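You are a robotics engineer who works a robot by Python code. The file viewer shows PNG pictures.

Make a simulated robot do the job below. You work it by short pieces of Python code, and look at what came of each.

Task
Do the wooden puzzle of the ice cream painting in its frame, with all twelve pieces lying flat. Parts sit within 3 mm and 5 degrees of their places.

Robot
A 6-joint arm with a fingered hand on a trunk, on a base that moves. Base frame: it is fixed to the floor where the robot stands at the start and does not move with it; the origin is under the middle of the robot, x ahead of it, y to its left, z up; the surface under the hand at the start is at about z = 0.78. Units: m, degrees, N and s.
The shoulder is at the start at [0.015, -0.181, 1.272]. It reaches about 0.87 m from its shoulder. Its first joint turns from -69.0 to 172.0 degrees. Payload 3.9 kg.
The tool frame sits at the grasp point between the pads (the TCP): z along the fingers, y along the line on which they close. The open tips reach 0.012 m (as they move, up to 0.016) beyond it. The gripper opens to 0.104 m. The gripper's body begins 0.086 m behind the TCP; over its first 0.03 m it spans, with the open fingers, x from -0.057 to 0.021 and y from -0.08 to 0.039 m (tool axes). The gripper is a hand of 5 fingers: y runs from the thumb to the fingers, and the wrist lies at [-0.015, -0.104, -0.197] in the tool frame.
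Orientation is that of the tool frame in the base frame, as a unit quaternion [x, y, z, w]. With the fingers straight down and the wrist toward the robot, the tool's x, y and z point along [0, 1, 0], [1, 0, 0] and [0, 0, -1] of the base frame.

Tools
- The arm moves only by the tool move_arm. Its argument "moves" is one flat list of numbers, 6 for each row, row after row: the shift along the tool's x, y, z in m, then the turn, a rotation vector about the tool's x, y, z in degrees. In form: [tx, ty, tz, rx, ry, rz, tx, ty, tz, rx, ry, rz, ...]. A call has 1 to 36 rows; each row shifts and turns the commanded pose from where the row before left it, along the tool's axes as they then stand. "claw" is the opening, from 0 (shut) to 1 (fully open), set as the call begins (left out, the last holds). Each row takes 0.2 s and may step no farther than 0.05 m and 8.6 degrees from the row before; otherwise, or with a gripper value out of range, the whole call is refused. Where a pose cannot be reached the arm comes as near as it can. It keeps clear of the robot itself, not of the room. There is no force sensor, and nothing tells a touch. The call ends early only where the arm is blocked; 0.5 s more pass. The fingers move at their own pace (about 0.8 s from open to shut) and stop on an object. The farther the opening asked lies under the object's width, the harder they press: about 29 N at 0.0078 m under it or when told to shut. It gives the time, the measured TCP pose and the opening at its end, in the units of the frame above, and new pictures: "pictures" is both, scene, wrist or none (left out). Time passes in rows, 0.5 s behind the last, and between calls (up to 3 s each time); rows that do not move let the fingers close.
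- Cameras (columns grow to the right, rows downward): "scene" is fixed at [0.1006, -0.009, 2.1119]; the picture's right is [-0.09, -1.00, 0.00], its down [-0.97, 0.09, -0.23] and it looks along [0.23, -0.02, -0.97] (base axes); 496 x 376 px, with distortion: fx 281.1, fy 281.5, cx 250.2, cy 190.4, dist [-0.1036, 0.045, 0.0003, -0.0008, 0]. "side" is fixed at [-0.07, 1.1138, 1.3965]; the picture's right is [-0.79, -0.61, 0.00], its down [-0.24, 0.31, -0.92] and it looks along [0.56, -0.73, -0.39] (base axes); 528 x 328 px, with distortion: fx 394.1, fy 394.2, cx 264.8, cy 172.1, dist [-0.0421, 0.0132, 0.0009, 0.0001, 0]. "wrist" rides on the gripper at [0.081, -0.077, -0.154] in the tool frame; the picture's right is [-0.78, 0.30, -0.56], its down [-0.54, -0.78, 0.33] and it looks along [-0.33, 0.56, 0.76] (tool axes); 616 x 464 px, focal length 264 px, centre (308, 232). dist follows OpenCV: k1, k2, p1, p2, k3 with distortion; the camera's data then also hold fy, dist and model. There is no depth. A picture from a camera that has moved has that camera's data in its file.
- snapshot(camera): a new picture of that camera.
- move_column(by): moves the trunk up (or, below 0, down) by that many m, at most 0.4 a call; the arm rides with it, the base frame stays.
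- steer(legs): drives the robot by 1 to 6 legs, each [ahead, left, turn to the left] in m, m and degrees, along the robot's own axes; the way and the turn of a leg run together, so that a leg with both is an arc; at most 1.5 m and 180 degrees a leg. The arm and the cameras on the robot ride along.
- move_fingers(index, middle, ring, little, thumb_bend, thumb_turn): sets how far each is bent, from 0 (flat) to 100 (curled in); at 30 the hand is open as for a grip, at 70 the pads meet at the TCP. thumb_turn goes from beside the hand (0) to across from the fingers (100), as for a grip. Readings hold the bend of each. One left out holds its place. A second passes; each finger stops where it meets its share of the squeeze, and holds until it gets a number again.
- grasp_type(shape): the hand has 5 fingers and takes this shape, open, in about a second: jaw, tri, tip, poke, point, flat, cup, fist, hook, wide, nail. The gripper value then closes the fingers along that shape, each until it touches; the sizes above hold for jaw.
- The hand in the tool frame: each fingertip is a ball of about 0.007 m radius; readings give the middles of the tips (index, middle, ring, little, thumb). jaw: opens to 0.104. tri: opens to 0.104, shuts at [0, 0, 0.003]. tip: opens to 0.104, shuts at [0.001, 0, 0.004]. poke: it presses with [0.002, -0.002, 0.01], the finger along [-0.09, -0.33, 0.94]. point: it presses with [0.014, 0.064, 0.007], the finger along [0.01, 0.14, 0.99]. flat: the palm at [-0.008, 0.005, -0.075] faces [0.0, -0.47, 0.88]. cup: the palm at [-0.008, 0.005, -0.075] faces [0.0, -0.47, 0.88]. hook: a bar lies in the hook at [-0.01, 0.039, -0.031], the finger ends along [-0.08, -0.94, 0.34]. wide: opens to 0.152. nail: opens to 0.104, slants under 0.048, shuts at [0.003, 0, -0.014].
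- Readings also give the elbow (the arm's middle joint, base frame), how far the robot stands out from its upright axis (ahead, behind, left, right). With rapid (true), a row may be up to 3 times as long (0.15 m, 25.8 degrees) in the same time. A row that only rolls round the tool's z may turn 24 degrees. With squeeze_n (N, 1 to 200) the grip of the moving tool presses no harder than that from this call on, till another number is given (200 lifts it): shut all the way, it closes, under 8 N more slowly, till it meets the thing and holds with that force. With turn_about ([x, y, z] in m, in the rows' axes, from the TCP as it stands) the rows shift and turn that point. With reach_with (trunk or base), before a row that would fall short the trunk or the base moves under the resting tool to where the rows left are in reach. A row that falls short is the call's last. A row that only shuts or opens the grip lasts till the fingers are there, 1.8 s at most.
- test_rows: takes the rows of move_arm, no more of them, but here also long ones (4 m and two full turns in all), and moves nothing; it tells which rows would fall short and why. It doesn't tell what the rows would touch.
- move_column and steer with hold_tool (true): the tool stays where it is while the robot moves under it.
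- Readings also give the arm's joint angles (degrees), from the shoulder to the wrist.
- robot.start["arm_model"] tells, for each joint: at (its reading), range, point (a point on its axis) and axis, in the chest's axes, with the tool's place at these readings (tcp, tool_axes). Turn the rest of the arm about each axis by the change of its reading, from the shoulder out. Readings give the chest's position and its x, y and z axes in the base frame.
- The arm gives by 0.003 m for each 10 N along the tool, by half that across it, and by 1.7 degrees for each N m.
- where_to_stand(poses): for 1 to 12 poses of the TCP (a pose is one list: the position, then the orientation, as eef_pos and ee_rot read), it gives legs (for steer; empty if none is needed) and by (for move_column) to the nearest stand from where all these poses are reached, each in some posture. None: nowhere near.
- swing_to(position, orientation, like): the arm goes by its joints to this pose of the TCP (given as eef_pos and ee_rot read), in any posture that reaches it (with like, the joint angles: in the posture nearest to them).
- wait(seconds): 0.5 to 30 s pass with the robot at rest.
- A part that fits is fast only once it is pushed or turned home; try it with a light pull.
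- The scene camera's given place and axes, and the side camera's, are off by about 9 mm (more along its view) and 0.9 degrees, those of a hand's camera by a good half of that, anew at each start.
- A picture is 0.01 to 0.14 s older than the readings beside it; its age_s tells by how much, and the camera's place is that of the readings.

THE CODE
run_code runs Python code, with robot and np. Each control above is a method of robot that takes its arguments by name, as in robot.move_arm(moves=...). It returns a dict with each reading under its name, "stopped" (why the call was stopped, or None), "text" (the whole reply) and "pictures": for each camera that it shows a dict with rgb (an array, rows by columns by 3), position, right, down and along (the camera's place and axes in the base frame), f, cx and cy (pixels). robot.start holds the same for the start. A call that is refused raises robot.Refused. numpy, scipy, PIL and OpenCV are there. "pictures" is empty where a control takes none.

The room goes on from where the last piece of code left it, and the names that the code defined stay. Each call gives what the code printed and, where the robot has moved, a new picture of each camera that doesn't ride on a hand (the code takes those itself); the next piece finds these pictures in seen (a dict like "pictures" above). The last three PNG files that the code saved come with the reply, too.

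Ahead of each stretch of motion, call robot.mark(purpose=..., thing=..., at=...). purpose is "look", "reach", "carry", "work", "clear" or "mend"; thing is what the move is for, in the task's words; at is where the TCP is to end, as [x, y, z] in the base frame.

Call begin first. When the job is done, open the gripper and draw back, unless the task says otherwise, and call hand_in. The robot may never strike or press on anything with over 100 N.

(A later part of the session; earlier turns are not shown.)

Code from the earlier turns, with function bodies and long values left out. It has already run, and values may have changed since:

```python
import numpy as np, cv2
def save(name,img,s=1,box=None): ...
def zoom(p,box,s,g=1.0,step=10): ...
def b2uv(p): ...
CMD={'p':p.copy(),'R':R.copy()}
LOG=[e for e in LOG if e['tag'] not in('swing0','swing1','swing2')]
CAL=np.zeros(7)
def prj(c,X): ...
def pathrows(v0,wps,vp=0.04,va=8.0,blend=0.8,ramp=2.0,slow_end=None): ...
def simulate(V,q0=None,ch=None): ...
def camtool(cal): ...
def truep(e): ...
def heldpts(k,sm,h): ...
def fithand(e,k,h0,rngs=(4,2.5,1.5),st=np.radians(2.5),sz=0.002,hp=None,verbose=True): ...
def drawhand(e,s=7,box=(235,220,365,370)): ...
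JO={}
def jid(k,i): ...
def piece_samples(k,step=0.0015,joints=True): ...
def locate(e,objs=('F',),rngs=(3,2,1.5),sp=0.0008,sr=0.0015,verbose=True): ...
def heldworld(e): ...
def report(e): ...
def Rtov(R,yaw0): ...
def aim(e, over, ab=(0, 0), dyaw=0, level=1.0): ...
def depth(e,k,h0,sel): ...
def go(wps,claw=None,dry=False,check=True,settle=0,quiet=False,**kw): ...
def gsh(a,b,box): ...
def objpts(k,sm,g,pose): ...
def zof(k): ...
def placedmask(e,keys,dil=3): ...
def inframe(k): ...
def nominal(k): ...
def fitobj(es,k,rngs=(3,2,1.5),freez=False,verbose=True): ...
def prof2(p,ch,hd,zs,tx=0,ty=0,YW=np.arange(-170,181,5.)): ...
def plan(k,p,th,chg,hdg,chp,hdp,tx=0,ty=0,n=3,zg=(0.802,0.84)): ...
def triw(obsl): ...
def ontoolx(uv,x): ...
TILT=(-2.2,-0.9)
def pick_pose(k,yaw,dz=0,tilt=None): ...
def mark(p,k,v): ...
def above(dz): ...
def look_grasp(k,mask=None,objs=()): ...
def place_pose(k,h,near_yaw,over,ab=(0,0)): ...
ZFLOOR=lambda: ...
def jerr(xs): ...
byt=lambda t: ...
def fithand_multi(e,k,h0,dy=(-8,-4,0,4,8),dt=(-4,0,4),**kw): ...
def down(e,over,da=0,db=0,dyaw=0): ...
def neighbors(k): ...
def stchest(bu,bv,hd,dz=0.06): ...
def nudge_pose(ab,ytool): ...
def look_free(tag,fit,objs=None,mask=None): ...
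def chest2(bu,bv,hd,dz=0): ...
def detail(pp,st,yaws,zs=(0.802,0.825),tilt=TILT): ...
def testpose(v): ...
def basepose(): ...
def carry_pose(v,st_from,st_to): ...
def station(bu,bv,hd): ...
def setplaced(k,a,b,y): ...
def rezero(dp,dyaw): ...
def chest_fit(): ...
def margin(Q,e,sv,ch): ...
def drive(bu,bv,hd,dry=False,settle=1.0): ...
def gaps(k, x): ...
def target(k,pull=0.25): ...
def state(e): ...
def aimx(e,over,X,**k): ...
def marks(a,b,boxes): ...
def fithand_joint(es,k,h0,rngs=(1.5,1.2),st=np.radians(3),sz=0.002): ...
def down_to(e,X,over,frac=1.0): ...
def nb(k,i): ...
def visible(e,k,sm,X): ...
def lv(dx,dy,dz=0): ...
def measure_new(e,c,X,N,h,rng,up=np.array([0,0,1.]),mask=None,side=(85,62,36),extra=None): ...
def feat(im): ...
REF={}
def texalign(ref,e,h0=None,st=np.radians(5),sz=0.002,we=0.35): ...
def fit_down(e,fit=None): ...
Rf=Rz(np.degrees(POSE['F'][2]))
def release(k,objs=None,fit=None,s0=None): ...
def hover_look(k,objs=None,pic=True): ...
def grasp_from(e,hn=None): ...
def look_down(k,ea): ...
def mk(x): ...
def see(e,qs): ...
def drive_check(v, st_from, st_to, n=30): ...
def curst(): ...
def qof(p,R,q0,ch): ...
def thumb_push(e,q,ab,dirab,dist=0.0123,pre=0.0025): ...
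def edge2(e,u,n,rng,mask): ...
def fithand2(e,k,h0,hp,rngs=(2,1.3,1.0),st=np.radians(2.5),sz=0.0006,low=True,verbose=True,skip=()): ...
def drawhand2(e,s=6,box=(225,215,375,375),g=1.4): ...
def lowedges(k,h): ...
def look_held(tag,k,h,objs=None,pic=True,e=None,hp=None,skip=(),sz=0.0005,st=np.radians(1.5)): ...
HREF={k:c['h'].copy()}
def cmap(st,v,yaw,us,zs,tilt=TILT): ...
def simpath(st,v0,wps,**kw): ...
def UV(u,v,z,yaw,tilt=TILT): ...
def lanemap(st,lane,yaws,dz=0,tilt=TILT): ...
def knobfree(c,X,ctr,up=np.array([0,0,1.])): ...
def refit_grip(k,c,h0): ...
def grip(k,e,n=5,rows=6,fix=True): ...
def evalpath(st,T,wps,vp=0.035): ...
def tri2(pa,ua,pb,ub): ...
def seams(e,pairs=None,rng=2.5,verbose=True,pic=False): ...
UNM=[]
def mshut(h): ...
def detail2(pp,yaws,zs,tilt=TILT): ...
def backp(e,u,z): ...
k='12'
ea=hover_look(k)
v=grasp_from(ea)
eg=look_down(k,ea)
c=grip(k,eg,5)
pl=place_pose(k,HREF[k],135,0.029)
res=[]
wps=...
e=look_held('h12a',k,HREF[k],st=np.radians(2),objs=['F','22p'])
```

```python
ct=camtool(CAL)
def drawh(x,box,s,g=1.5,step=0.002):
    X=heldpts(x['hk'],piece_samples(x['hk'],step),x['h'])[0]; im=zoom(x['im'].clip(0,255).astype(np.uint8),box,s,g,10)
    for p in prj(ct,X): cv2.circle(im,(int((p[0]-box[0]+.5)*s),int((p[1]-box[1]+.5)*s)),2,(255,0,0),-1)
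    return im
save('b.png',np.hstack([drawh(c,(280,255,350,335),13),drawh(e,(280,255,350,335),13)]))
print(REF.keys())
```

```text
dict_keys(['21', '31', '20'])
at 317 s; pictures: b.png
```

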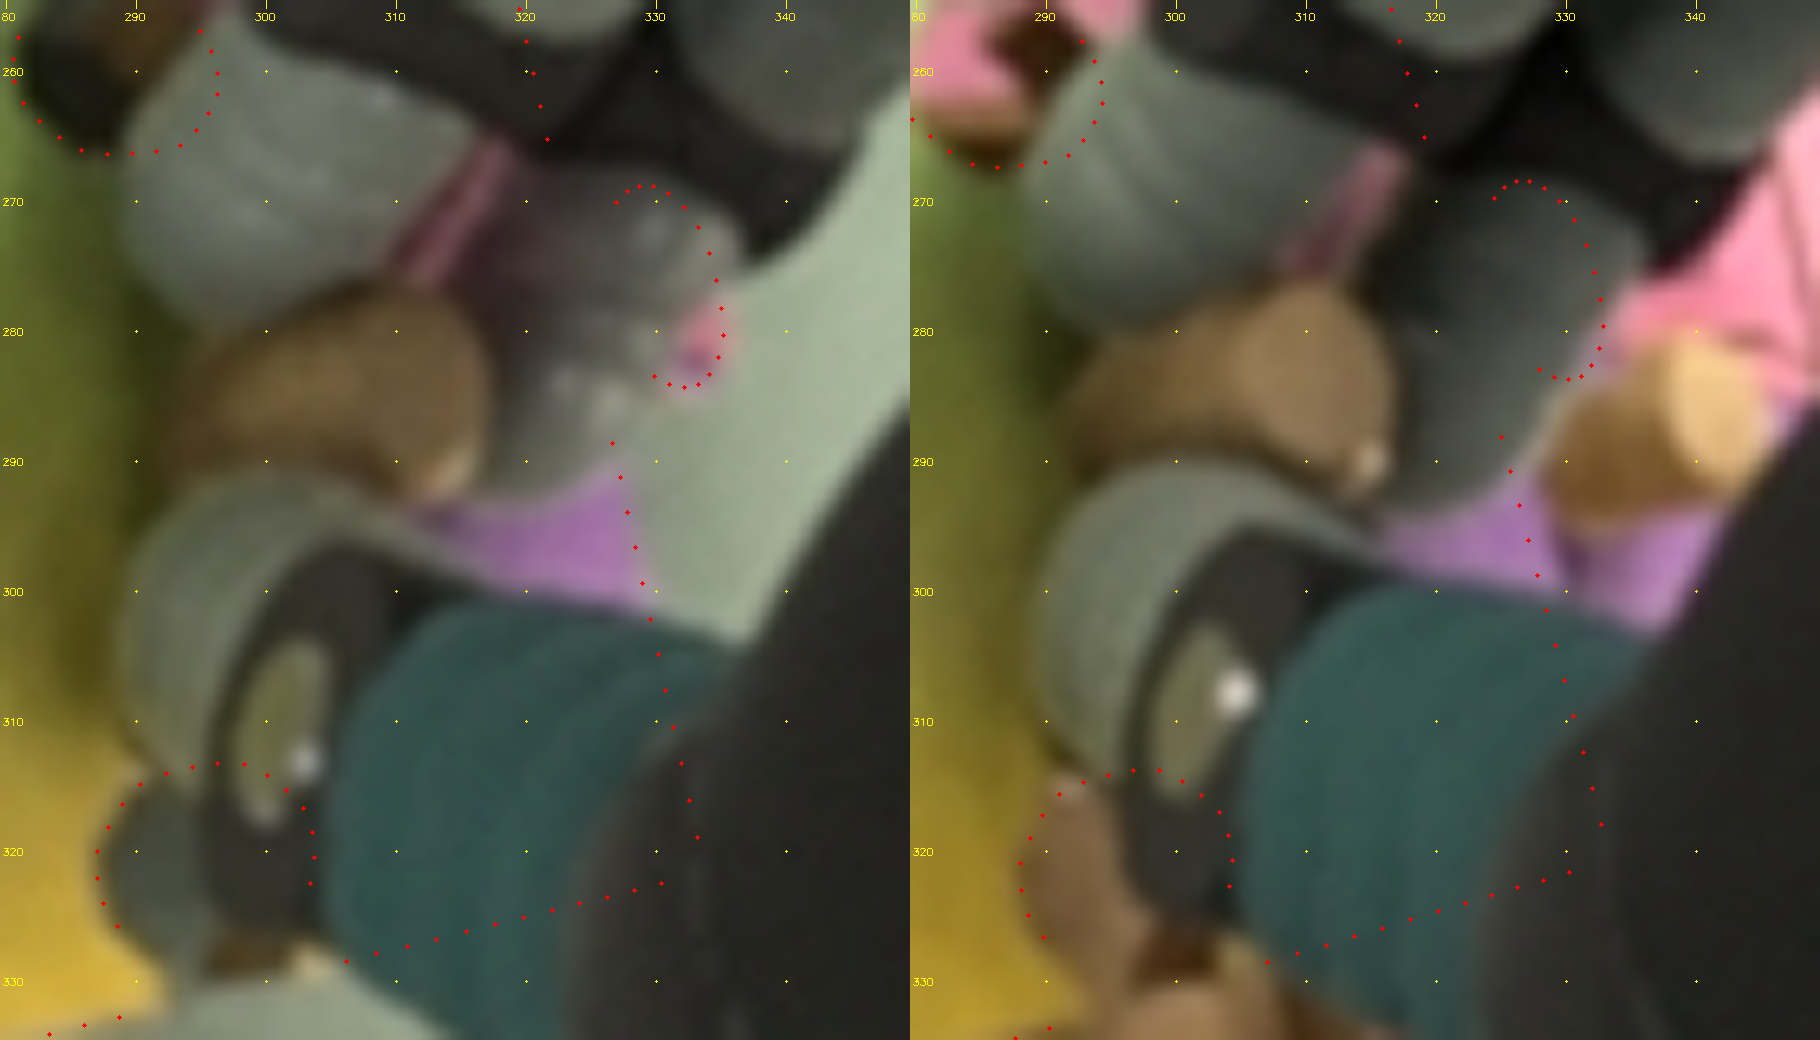

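```python
UNM[:]=[[(321,292),(334,292),(335,299),(321,298)]]
c['mask']=mshut(c['h']); fithand2(c,k,c['h'],HREF[k],rngs=(1.5,1.0),st=np.radians(0.5),sz=0.0004)
HREF[k]=c['h'].copy()
e['mask']=mshut(e['h']); h0=HREF[k].copy(); h0[3]=e['h'][3]
e=look_held('h12a',k,h0,e=e,st=np.radians(1.5),objs=['F','22p','32p'])
print(see(e,['22p','01p','11p']))
save('c.png',np.hstack([drawh(c,(250,235,350,350),9),drawh(e,(250,235,350,350),9)]))
```

```text
inhand2 [ 0.42  1.54 12.9 ] [-146.83    1.17    1.78] +- [0.09 0.11 0.2 ] [0.23 0.23 0.38] n [22  6 26 50] 7 med 0.07 low 0.29
inhand2 [ 0.39  1.31 12.88] [-144.74    0.25    3.29] +- [0.11 0.17 0.27] [0.41 0.38 0.71] n [16  6 23 50] 10 med 0.15 low 0.24
locate n 328 med 0.09 pert [0.42 0.52 0.27] [ 0.19  0.02 -0.03] +- [0.1  0.03 0.07] true-cmd [ 2.1  -1.38  3.83]
STATE [-1.01 -1.15  2.07] over 28.15 tilt [-2.19  0.3 ]
  w 0.0061 [[8.9, 8.9, 3.9], [-8.9, 7.0, 2.8], [-1.0, -11.7, 2.0]]
22p [ 0.16  0.42 -0.07] dz 0.00 +- [0.22 0.06 0.18 0.  ] n 52 med 0.05
01p [-0.09  0.19 -0.02] dz 0.00 +- [0.03 0.06 0.09 0.  ] n 111 med 0.16
11p [-0.3  -0.25  0.2 ] dz 0.00 +- [10.   10.   17.19  0.  ] n 0 med nan
{'22p': array([ 0.15981758,  0.41726837, -0.07257858]), '01p': array([-0.08741525,  0.18735784, -0.02067807]), '11p': array([-0.3 , -0.25,  0.2 ])}
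at 317 s; pictures: b.png, c.png
```

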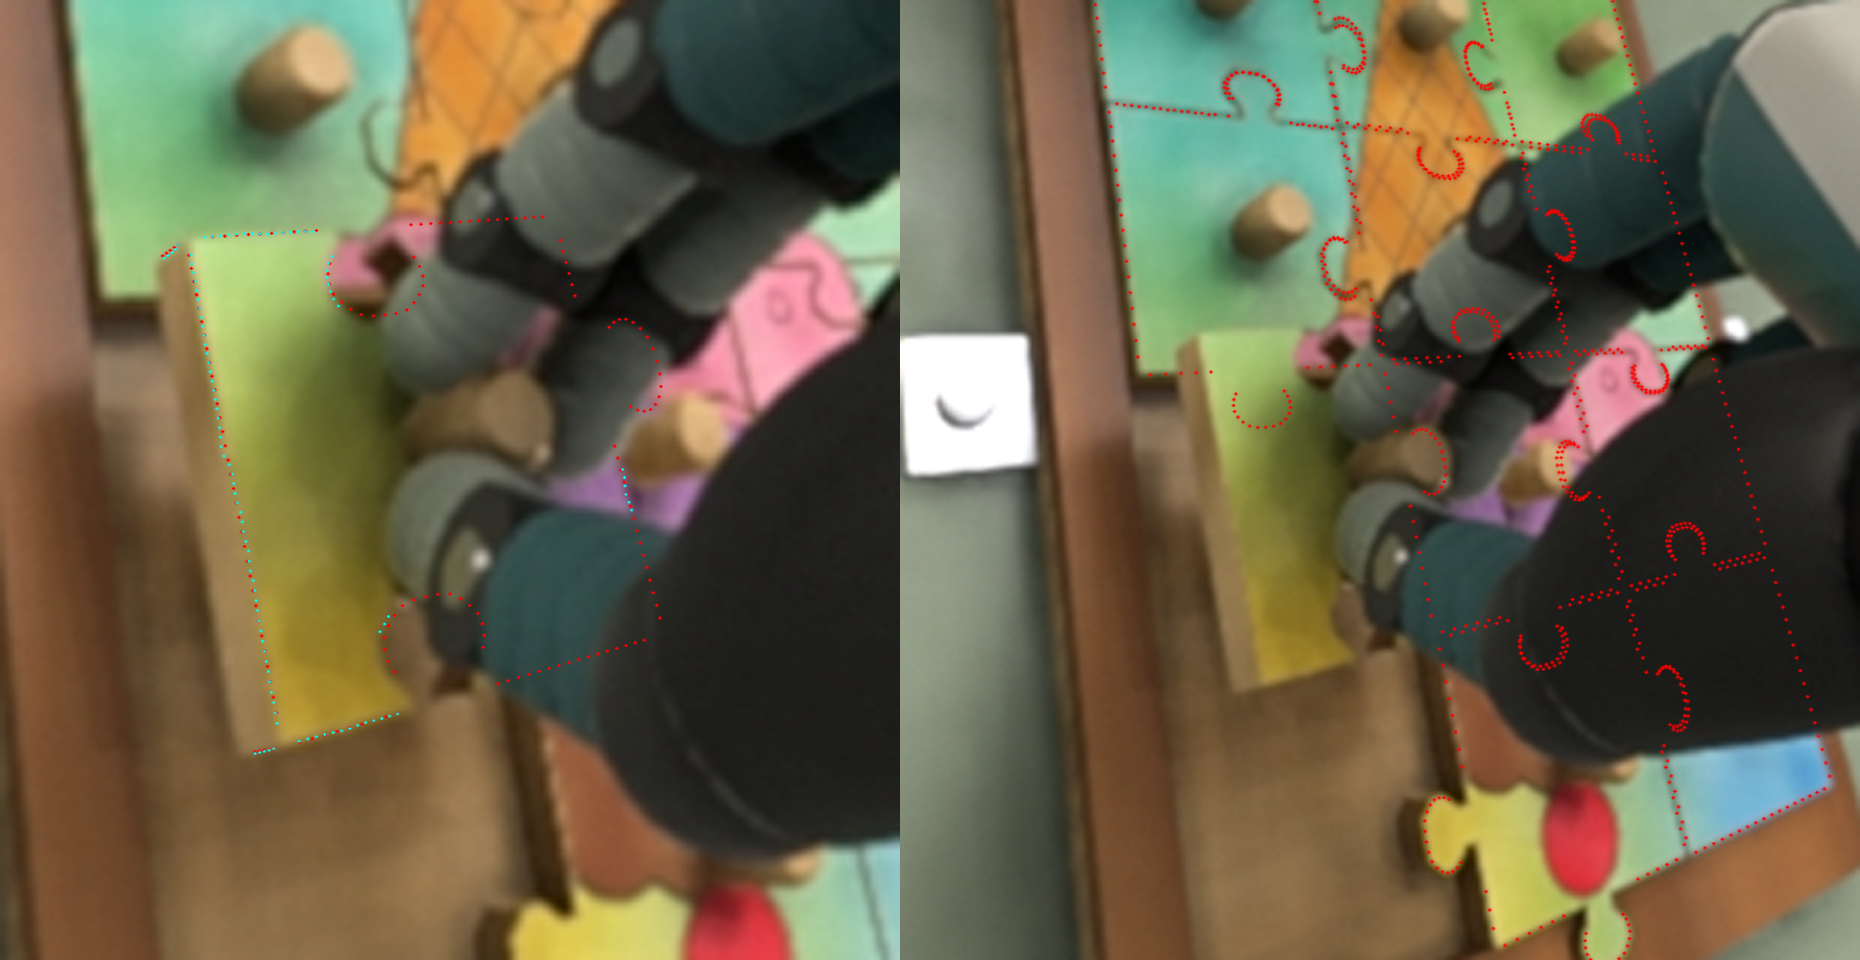

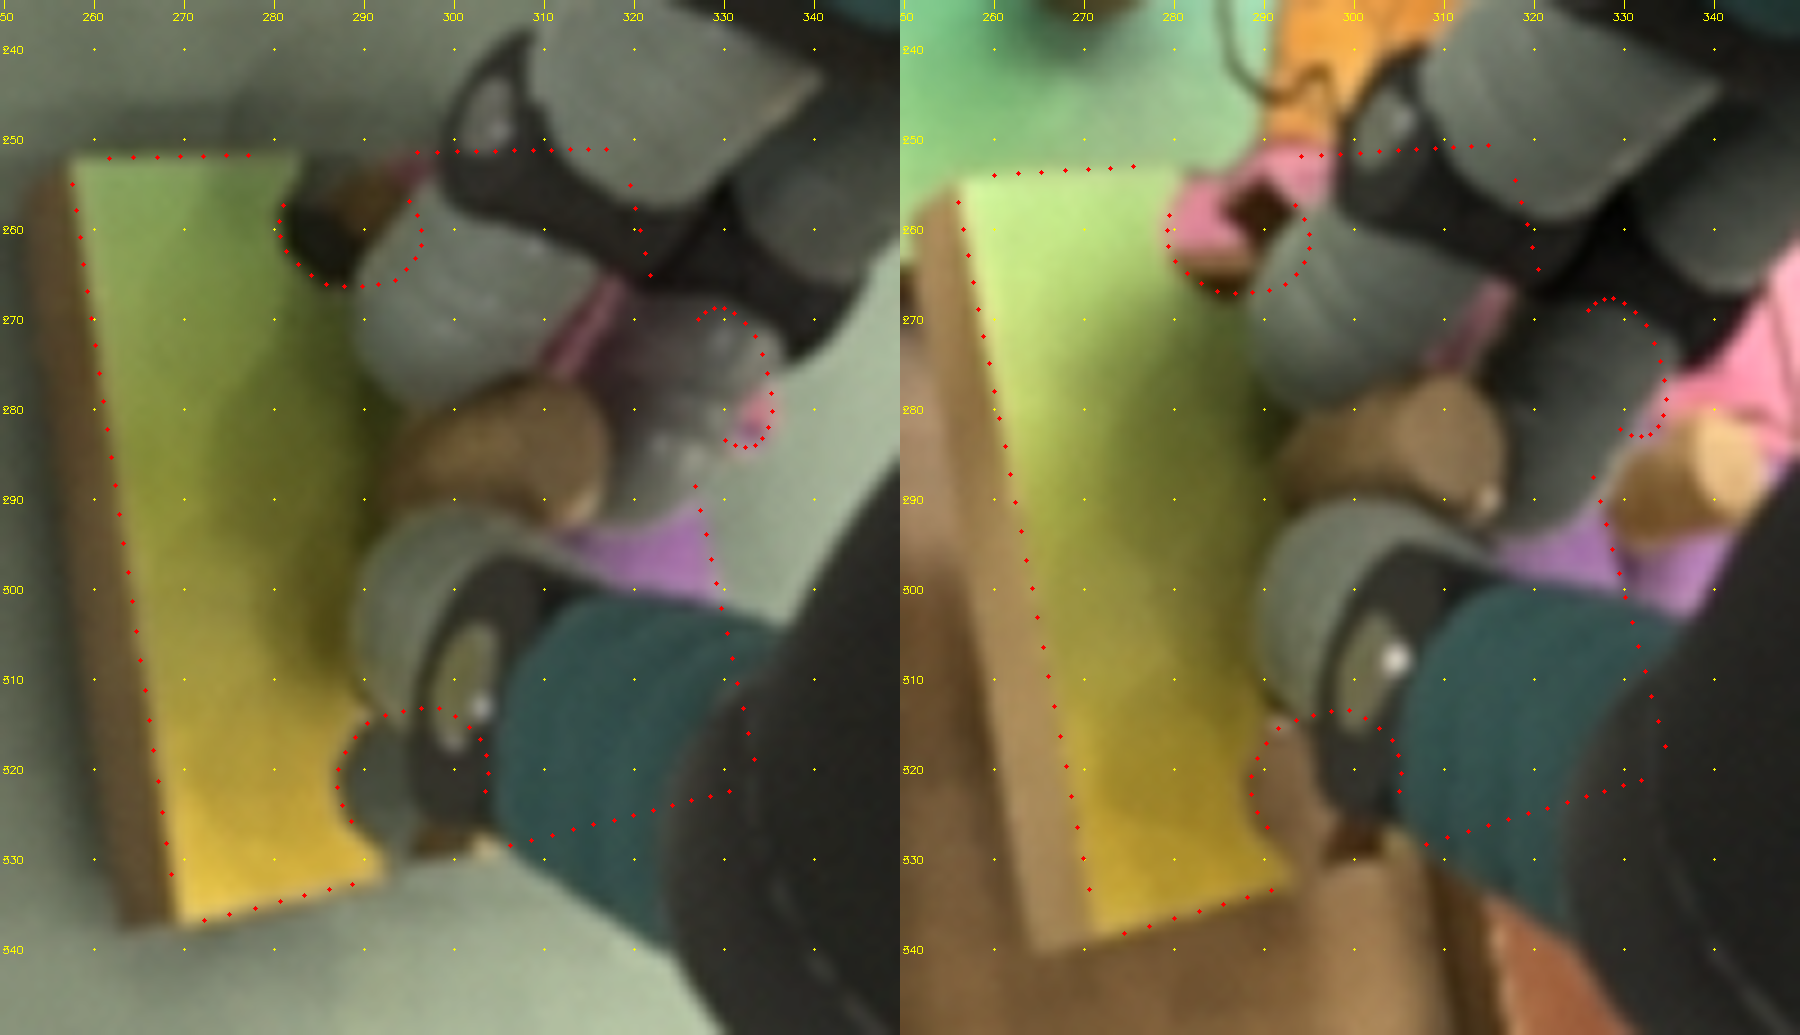

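```python
setplaced('22p',0.28,0.39,-0.13); setplaced('01p',-0.1,0.35,0.1)
seams(e)
X1=target('12',0.05); print(gaps('12',X1))
OBJ=['F','22p','32p']
v=aimx(e,0.0108,X1,level=0.8); print((Rf.T@(v-CMD['v'])[:3])*1e3,(v-CMD['v'])[3:])
go([v],settle=1,vp=0.012,va=3,quiet=True)
HREF[k]=e['h'].copy()
e=look_held('h12b',k,e['h'],st=np.radians(1.5),objs=OBJ)
```

```text
seam 10 20 a t-16: -0.33 (dark 0.20, n9)
seam 10 11 b t-11: -0.07 (dark 0.31, n8)
seam 21 31 a t-15: -0.29 (dark 0.18, n10) t+16: -0.11 (dark 0.16, n17)
seam 21 22 b t-10: 0.23 (dark 0.26, n13)
seam 31 32 b t-12: -0.06 (dark 0.14, n22) t+19: 0.12 (dark 0.21, n11)
seam 30 31 b t-7: -3.92 (dark 0.13, n5)
seam 00 01 b t+20: 0.44 (dark 0.27, n10)
seam 22 32 a t-19: 0.60 (dark 0.20, n11) t+14: 0.55 (dark 0.16, n22)
target [0.12 0.01 0.14] min gap 0.42
{(1, -26.6): np.float64(0.5668022444418239), (1, 26.6): np.float64(0.508074653531988), (1, 'j'): np.float64(0.42175632802861596), (2, -26.6): np.float64(0.5139467364715031), (2, 26.6): np.float64(0.761629149041777), (2, 'j'): np.float64(0.41742479114516656), (3, -26.6): np.float64(0.5490738302619156), (3, 26.6): np.float64(0.6760492717642659)}
[  1.79647988   1.00723483 -17.3976096 ] [-1.95578013 -1.59393289  0.76054764]
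t 318.1 stop None p [0.4434, -0.4157, 0.8183] uv [ 0.5065 -0.3359  0.8183] yaw 135.6 z [-0.029  0.044 -0.999] w 0.0058 q [-0.7, 54.8, 0.0, 63.7, 85.8, -103.2, -136.1] trunk [-0.432, 0.026] base [0.0506, -0.0012, 22.1]
  meas-cmd mm [ 1.7 -0.8  3.5] deg [-0.36 -0.36  0.05]
inhand2 [ 0.49  1.02 13.25] [-144.79    1.3     3.89] +- [0.11 0.16 0.27] [0.37 0.41 0.63] n [22  3 26 50] 10 med 0.10 low 0.10
locate n 322 med 0.10 pert [ 1.06 -0.03  0.2 ] [ 0.06 -0.    0.02] +- [0.1  0.03 0.07] true-cmd [ 2.18 -0.06  3.33]
STATE [0.2  1.04 0.19] over 9.92 tilt [-0.32  0.91]
  w 0.0058 [[8.9, 8.9, 3.9], [-9.5, 7.8, 4.4], [-0.6, -9.3, 1.4]]
at 318 s; pictures: scene, side, b.png
```

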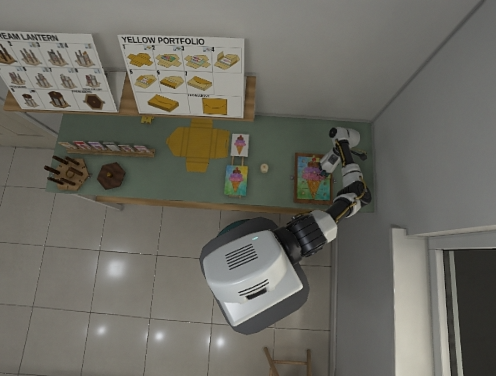

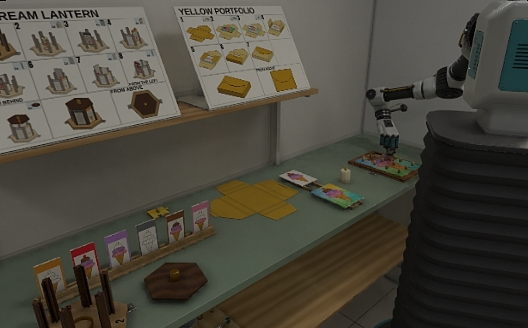

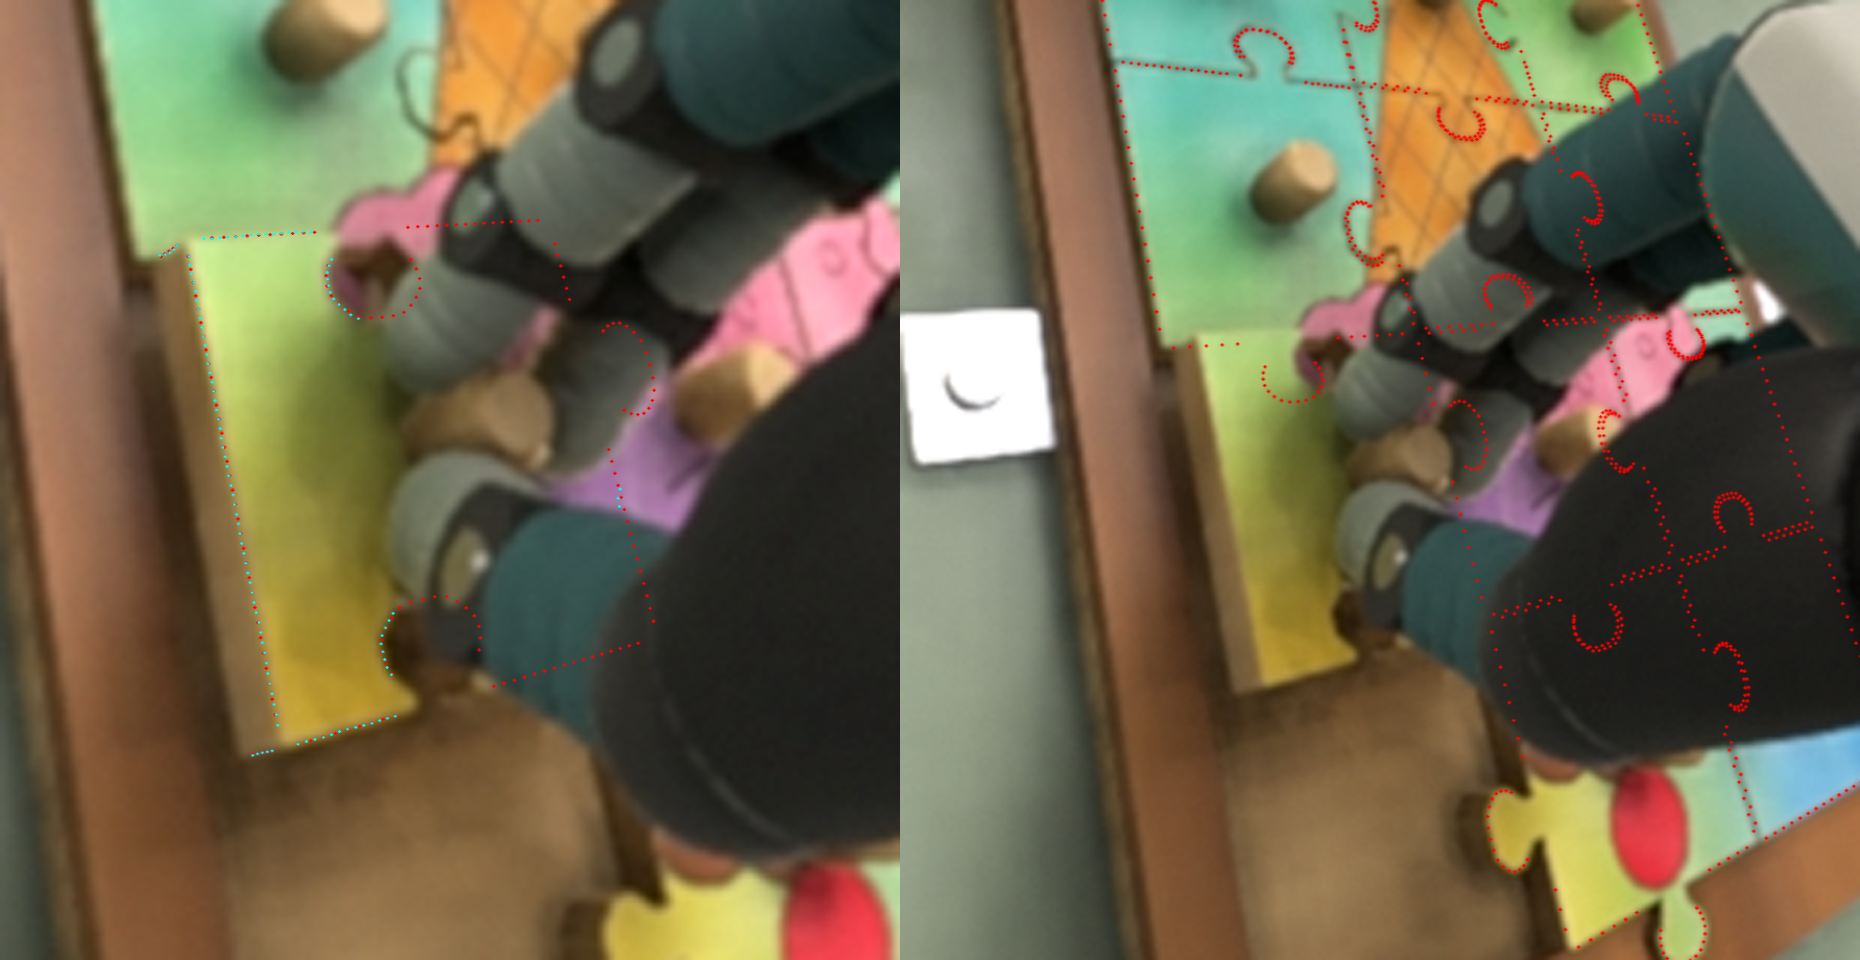

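```python
ea12=[x for x in LOG if x['tag']=='h12a'][-1]; HA=ea12['h'].copy()
def resid(x,h):
    d=((prj(ct,heldpts(x['hk'],x['hs'],h)[0])-x['hm']['u'])*x['hm']['n']).sum(1)
    for s_ in range(4):
        m=x['hs'][:,0]==s_; print('  side',s_,d[m][::max(1,m.sum()//10)].round(2))
resid(ea12,HA); resid(e,HA)
x=dict(e); x['h']=HA; print(state(x))
save('c.png',np.hstack([drawh(ea12,(250,235,350,350),9),drawh(x,(250,235,350,350),9)]))
```

```text
side 0 [ 0.24  0.19  0.12  0.08 -0.   -0.14 -0.13  0.01  0.05 -0.01 -0.06 -0.05 -0.07  0.92  0.75  0.76]
  side 1 [-0.02  0.06  0.18  0.02 -0.26 -0.29]
  side 2 [ 0.16  0.04 -0.03  0.09 -0.17 -0.2  -0.11  0.02  0.51  0.13  0.23  0.27]
  side 3 [ 0.36  0.13 -0.12 -0.13 -0.51  0.19  0.25  0.35  0.02 -0.12]
  side 0 [-0.19 -0.23 -0.28 -0.14 -0.3  -0.29 -0.3   0.58  0.34  0.38  0.36]
  side 1 [1.79 1.66 0.93]
  side 2 [ 0.21 -0.04  0.09  0.08  0.03  0.23  0.25  0.25  0.83  0.58  0.3   0.17  0.05]
  side 3 [ 0.   -0.1  -0.17 -0.19 -0.46 -0.33 -0.32 -0.22 -0.03 -0.19]
(array([0.04805208, 1.44717643, 0.21226234]), np.float64(10.306492426811587), array([-0.4339043, -0.289588 ]))
at 318 s; pictures: c.png
```

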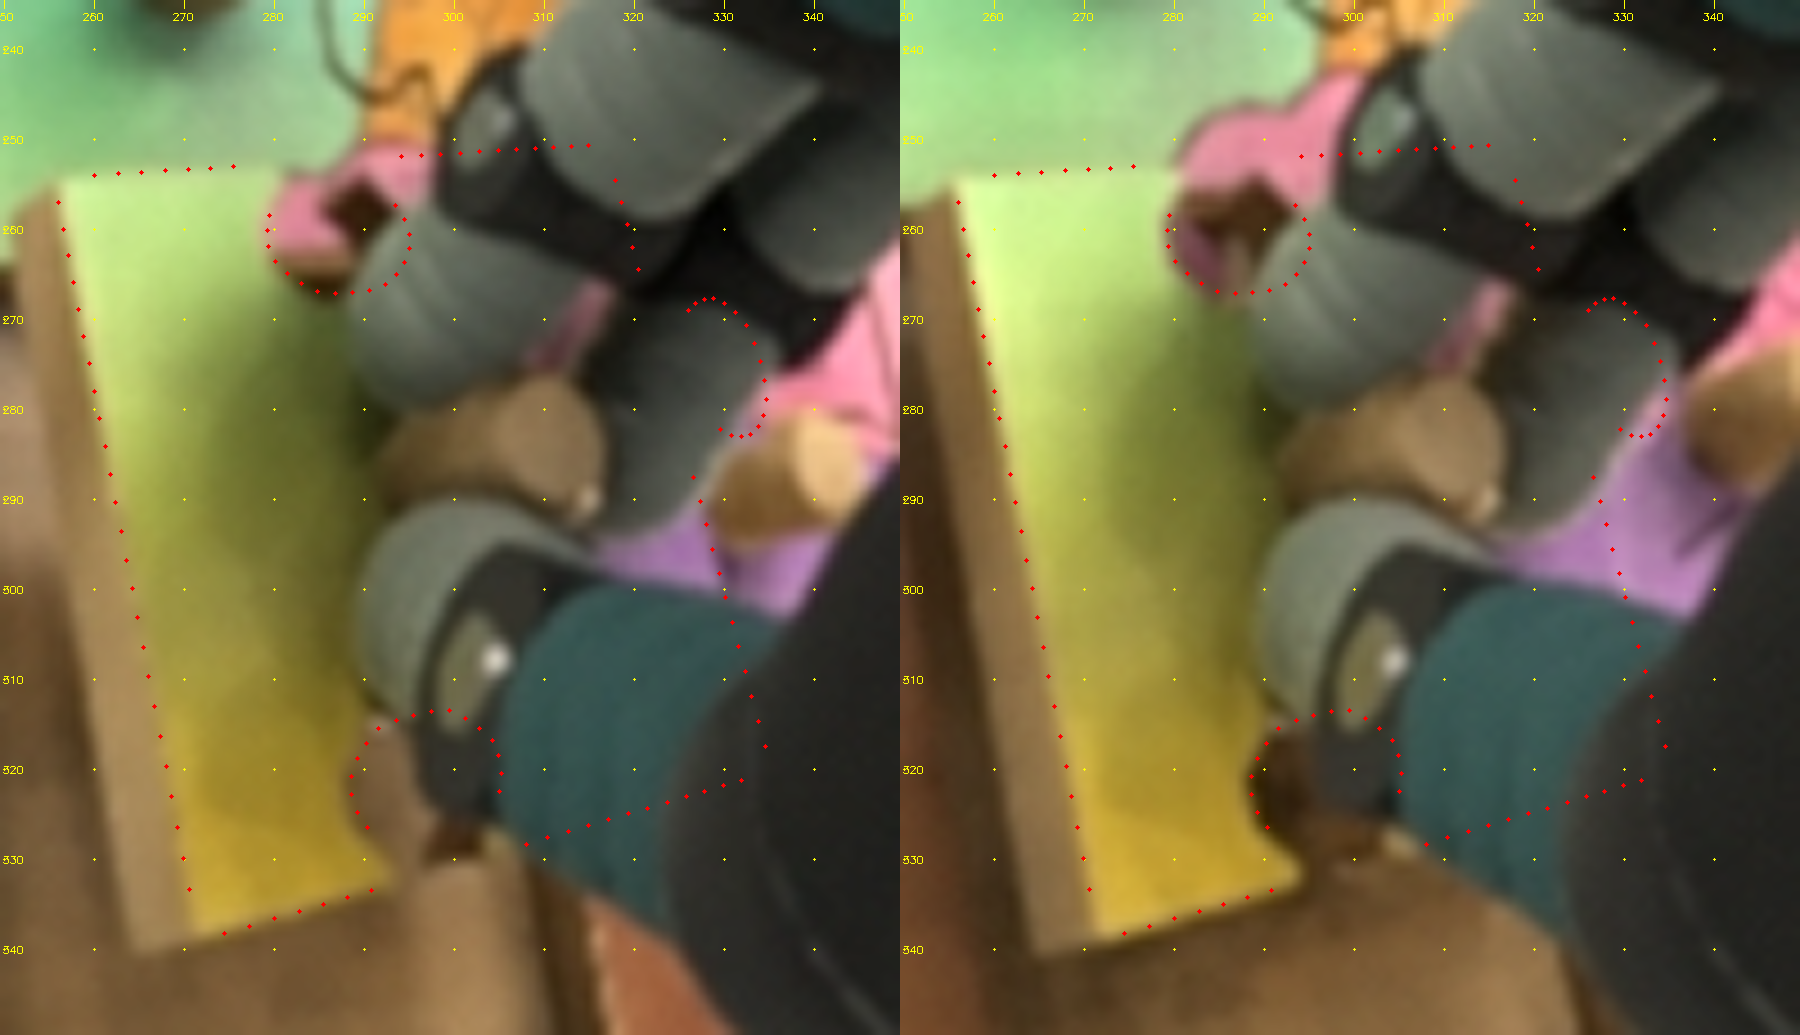

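```python
HREF[k]=0.5*(HA+e['h']); e['h']=HREF[k].copy(); UNM[:]=[]
v=down_to(e,X1,0.0090); print((Rf.T@(v-CMD['v'])[:3])*1e3,(v-CMD['v'])[3:])
go([v],settle=1,quiet=True)
e=look_held('h12c',k,e['h'],st=np.radians(0.5),sz=0.0002,objs=OBJ)
```

```text
[-0.00626924 -1.23268822 -1.11372113] [-0.06553775  0.          0.        ]
t 318.9 stop None p [0.4442, -0.4182, 0.818] uv [ 0.5077 -0.3383  0.818 ] yaw 135.6 z [-0.03   0.041 -0.999] w 0.0061 q [-0.7, 54.9, 0.0, 63.4, 85.7, -103.1, -136.5] trunk [-0.432, 0.026] base [0.0506, -0.0012, 22.1]
  meas-cmd mm [ 2.7 -2.1  4.3] deg [-0.51 -0.3   0.12]
inhand2 [ 0.63  0.65 13.15] [-146.73    1.37    3.93] +- [0.09 0.1  0.16] [0.23 0.33 0.38] n [22  0 28 50] 5 med 0.12 low 0.34
locate n 307 med 0.09 pert [ 0.55 -0.21 -1.14] [ 0.04 -0.03 -0.13] +- [0.1  0.03 0.07] true-cmd [ 1.97 -1.18  4.08]
STATE [ 0.41 -1.7  -1.69] over 9.63 tilt [-0.36  1.07]
  w 0.0061 [[8.0, 9.1, 4.3], [-9.5, 7.8, 4.4], [0.2, -11.1, 2.1]]
at 319 s; pictures: scene, side, b.png
```

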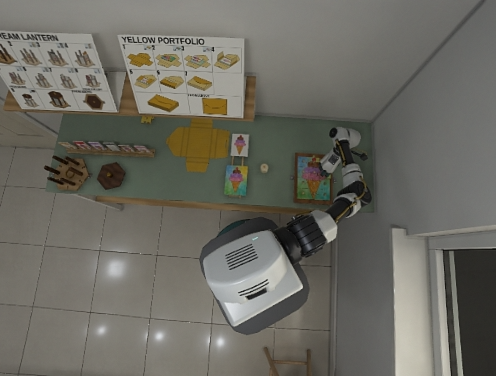

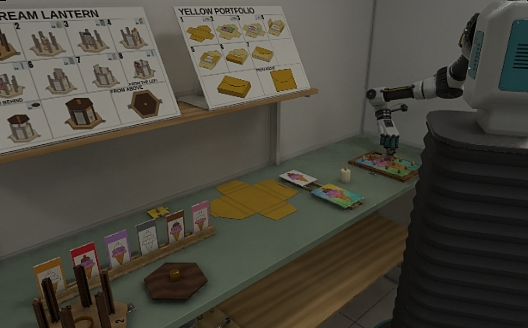

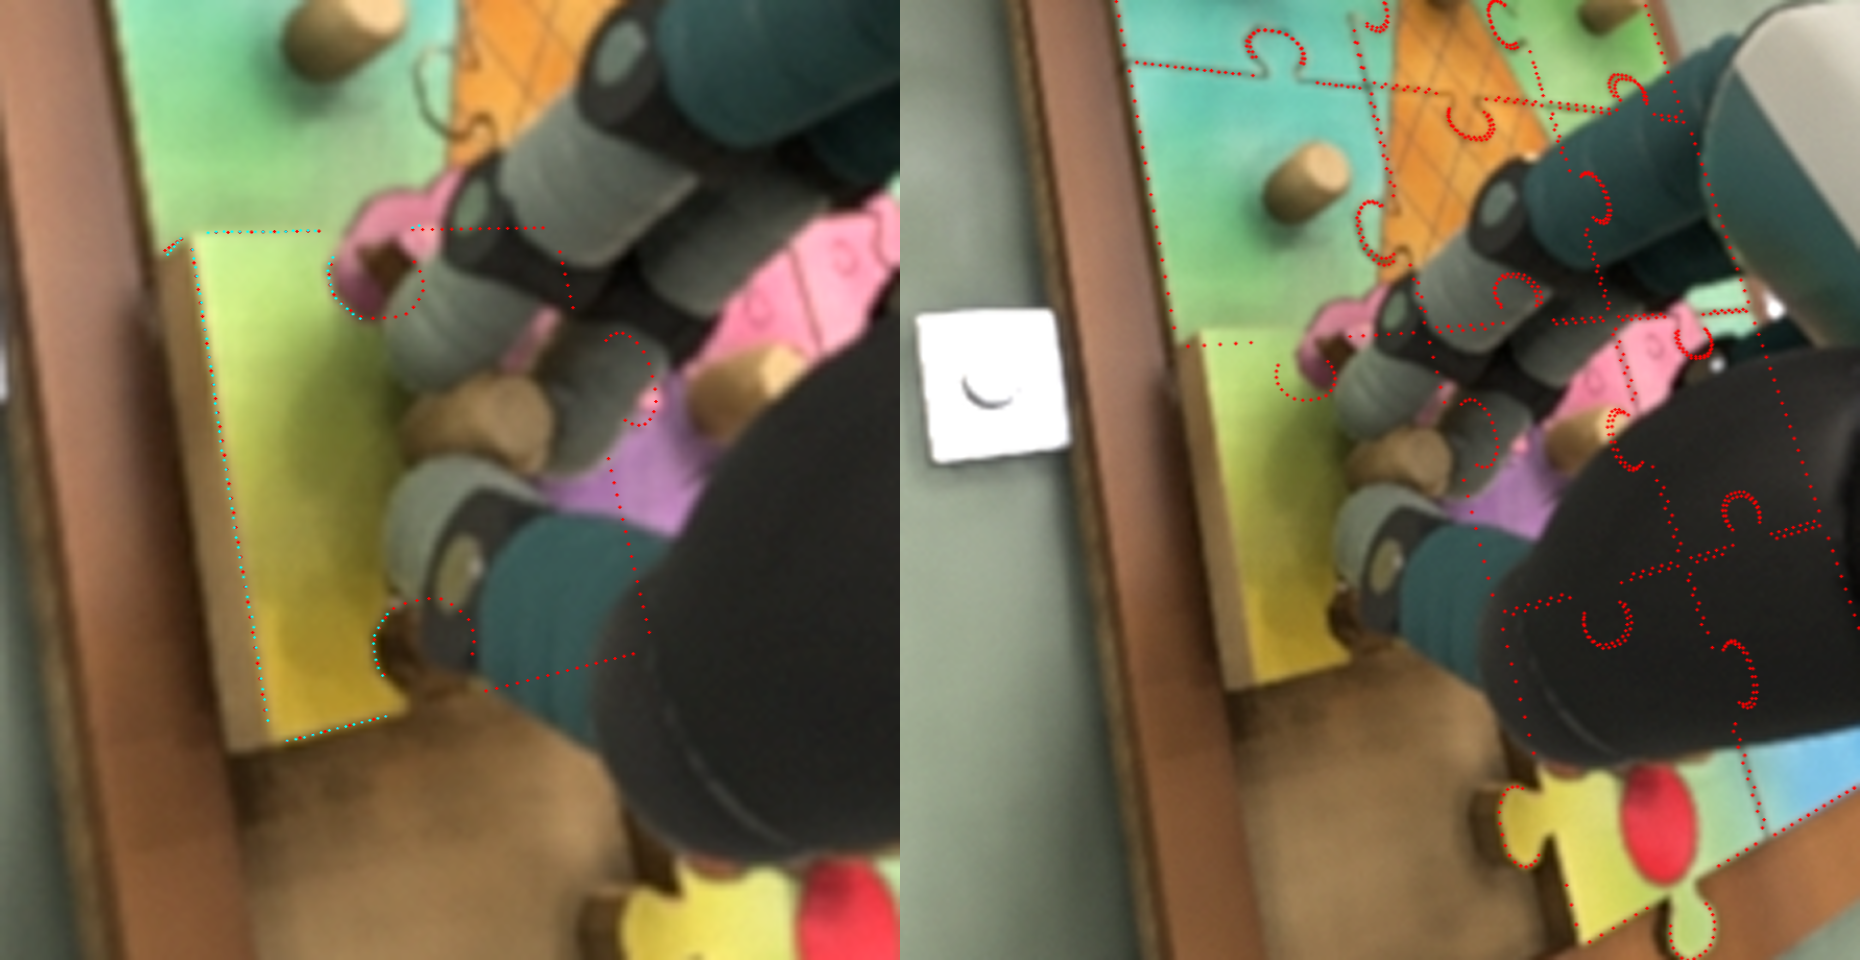

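```python
HREF[k]=e['h'].copy()
def aim_mean(e,X,over,n=3,level=0.0):
    L=[x for x in LOG if x['tag'][:3]==e['tag'][:3]][-n:]
    m=np.mean([truep(x)-x['cmd']['p'] for x in L],0); cur=truep(e)-e['cmd']['p']
    v=aimx(e,over,X,level=level); v[:3]+=0.7*(cur-m); print('move',((Rf.T@(v-CMD['v'])[:3])*1e3).round(2),(v-CMD['v'])[3:].round(2)); return v
v=aim_mean(e,X1,0.0089,level=0.4)
go([v],settle=1,quiet=True)
e=look_held('h12d',k,e['h'],st=np.radians(0.5),sz=0.0002,objs=OBJ)
```

```text
move [-0.23  1.28 -0.51] [ 1.84 -0.36 -0.27]
t 320.4 stop None p [0.4421, -0.4157, 0.8188] uv [ 0.5052 -0.3362  0.8188] yaw 137.5 z [-0.032  0.043 -0.999] w 0.0061 q [-0.2, 54.3, 0.0, 63.6, 84.3, -104.1, -137.5] trunk [-0.432, 0.026] base [0.0506, -0.0012, 22.1]
  meas-cmd mm [ 0.7 -0.9  5.6] deg [-0.81 -0.4   0.18]
inhand2 [ 0.65  0.61 13.2 ] [-146.85    1.59    4.21] +- [0.08 0.1  0.16] [0.23 0.31 0.38] n [22  0 28 50] 5 med 0.11 low 0.22
locate n 308 med 0.10 pert [-0.33  0.13 -0.37] [0.07 0.01 0.04] +- [0.1  0.03 0.07] true-cmd [ 2.06 -0.73  4.37]
STATE [ 0.23 -0.05 -0.1 ] over 9.37 tilt [-0.51  1.31]
  w 0.0061 [[8.0, 9.1, 4.3], [-9.5, 7.8, 4.4], [0.2, -11.1, 2.1]]
at 320 s; pictures: scene, side, b.png
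```

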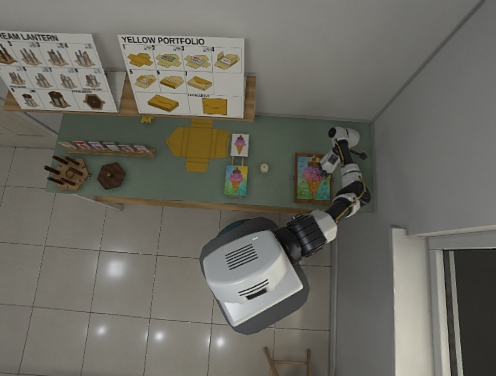

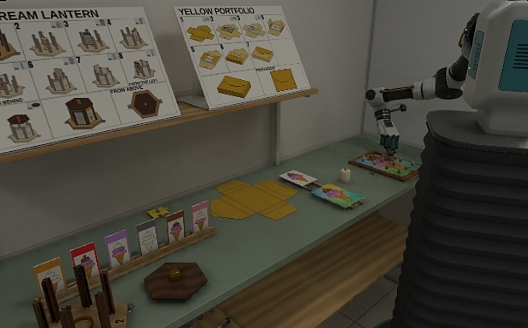

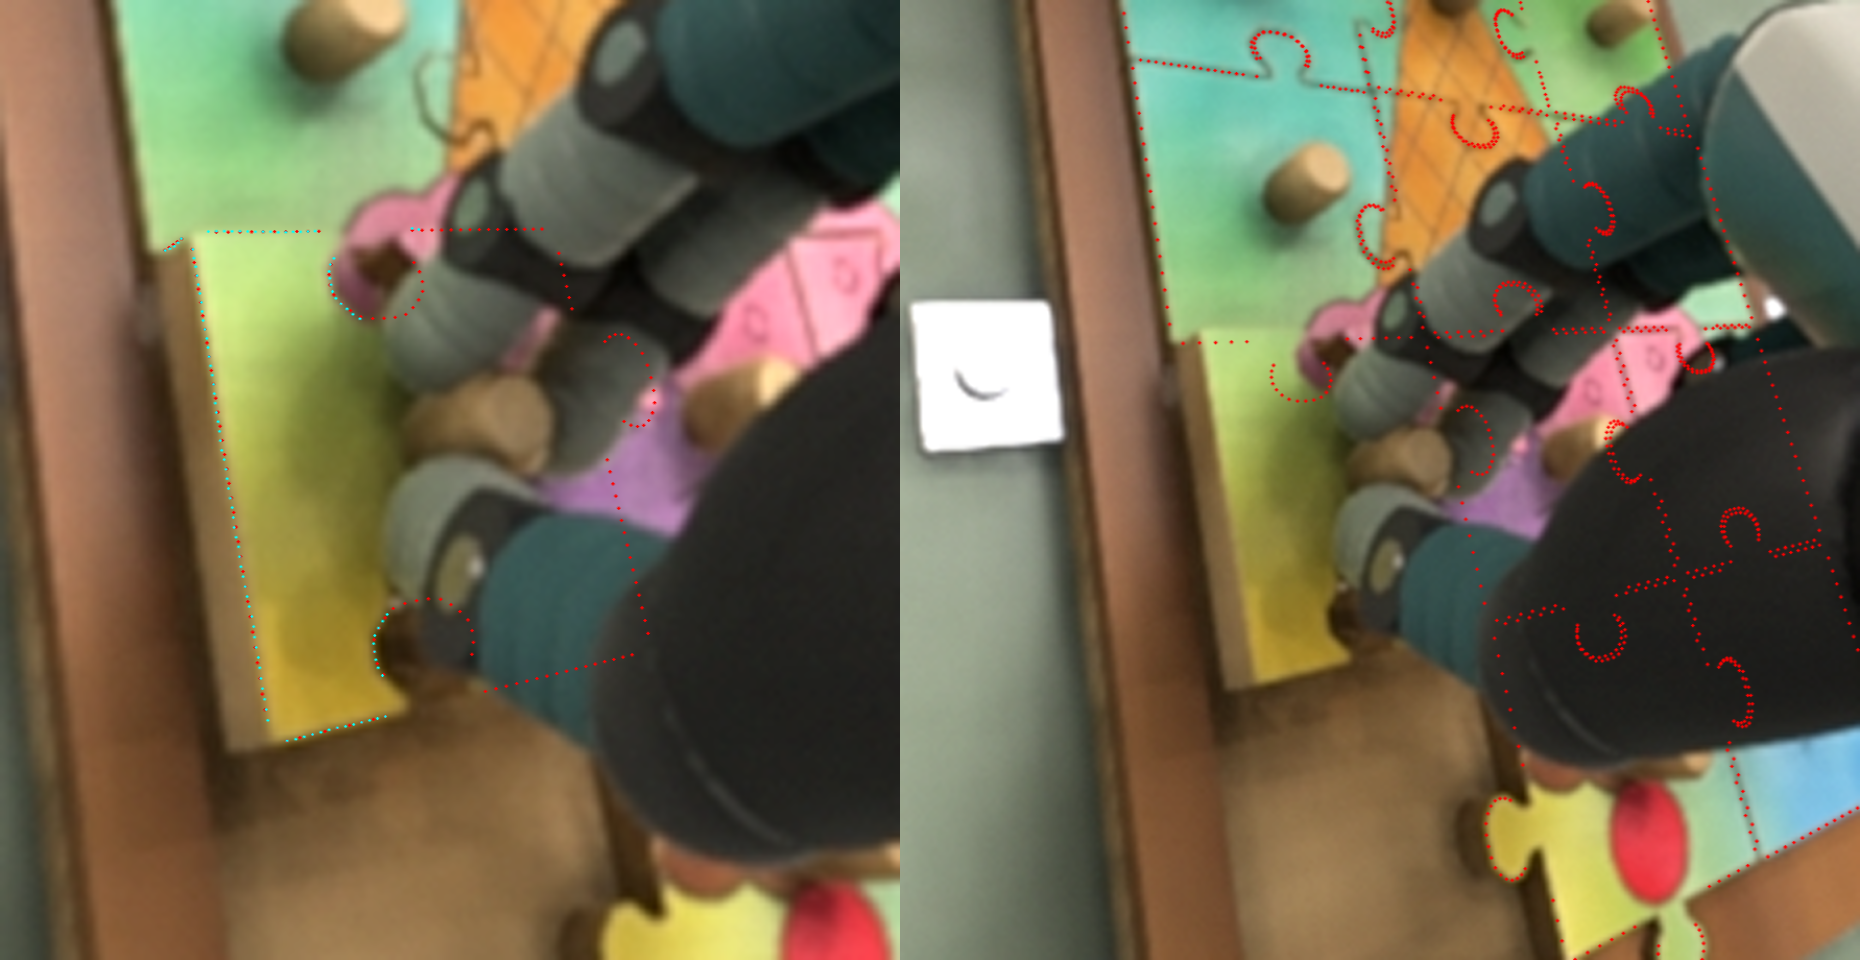

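```python
HREF[k]=0.5*(HREF[k]+e['h']); HREF[k][4:]=np.radians([0.9,3.7])
v=down(e,0.0058,-0.0001,-0.0001,0.1)
go([v],settle=1,quiet=True)
e=look_held('h12e',k,e['h'],st=np.radians(1.5),sz=0.0002,objs=OBJ)
```

```text
t 321.4 stop None p [0.4439, -0.4153, 0.8128] uv [ 0.5069 -0.3355  0.8128] yaw 137.4 z [-0.031  0.045 -0.998] w 0.0061 q [1.0, 53.3, 0.0, 62.1, 82.9, -104.5, -138.4] trunk [-0.432, 0.026] base [0.0506, -0.0012, 22.1]
  meas-cmd mm [ 2.6 -0.4  3.2] deg [-0.66 -0.46 -0.02]
inhand2 [ 0.62  0.48 13.25] [-146.88    1.45    4.75] +- [0.12 0.14 0.18] [0.33 0.45 0.59] n [22  0 22 50] 2 med 0.10 low 0.37
locate n 305 med 0.10 pert [ 2.48  0.7  -0.5 ] [ 0.09 -0.08 -0.04] +- [0.1  0.03 0.07] true-cmd [ 2.91 -0.28  3.75]
STATE [ 1.04  0.35 -0.13] over 5.13 tilt [-0.91  1.52]
  w 0.0061 [[8.0, 9.1, 4.3], [-9.5, 7.8, 4.4], [0.2, -11.1, 2.1]]
at 321 s; pictures: scene, side, b.png
```

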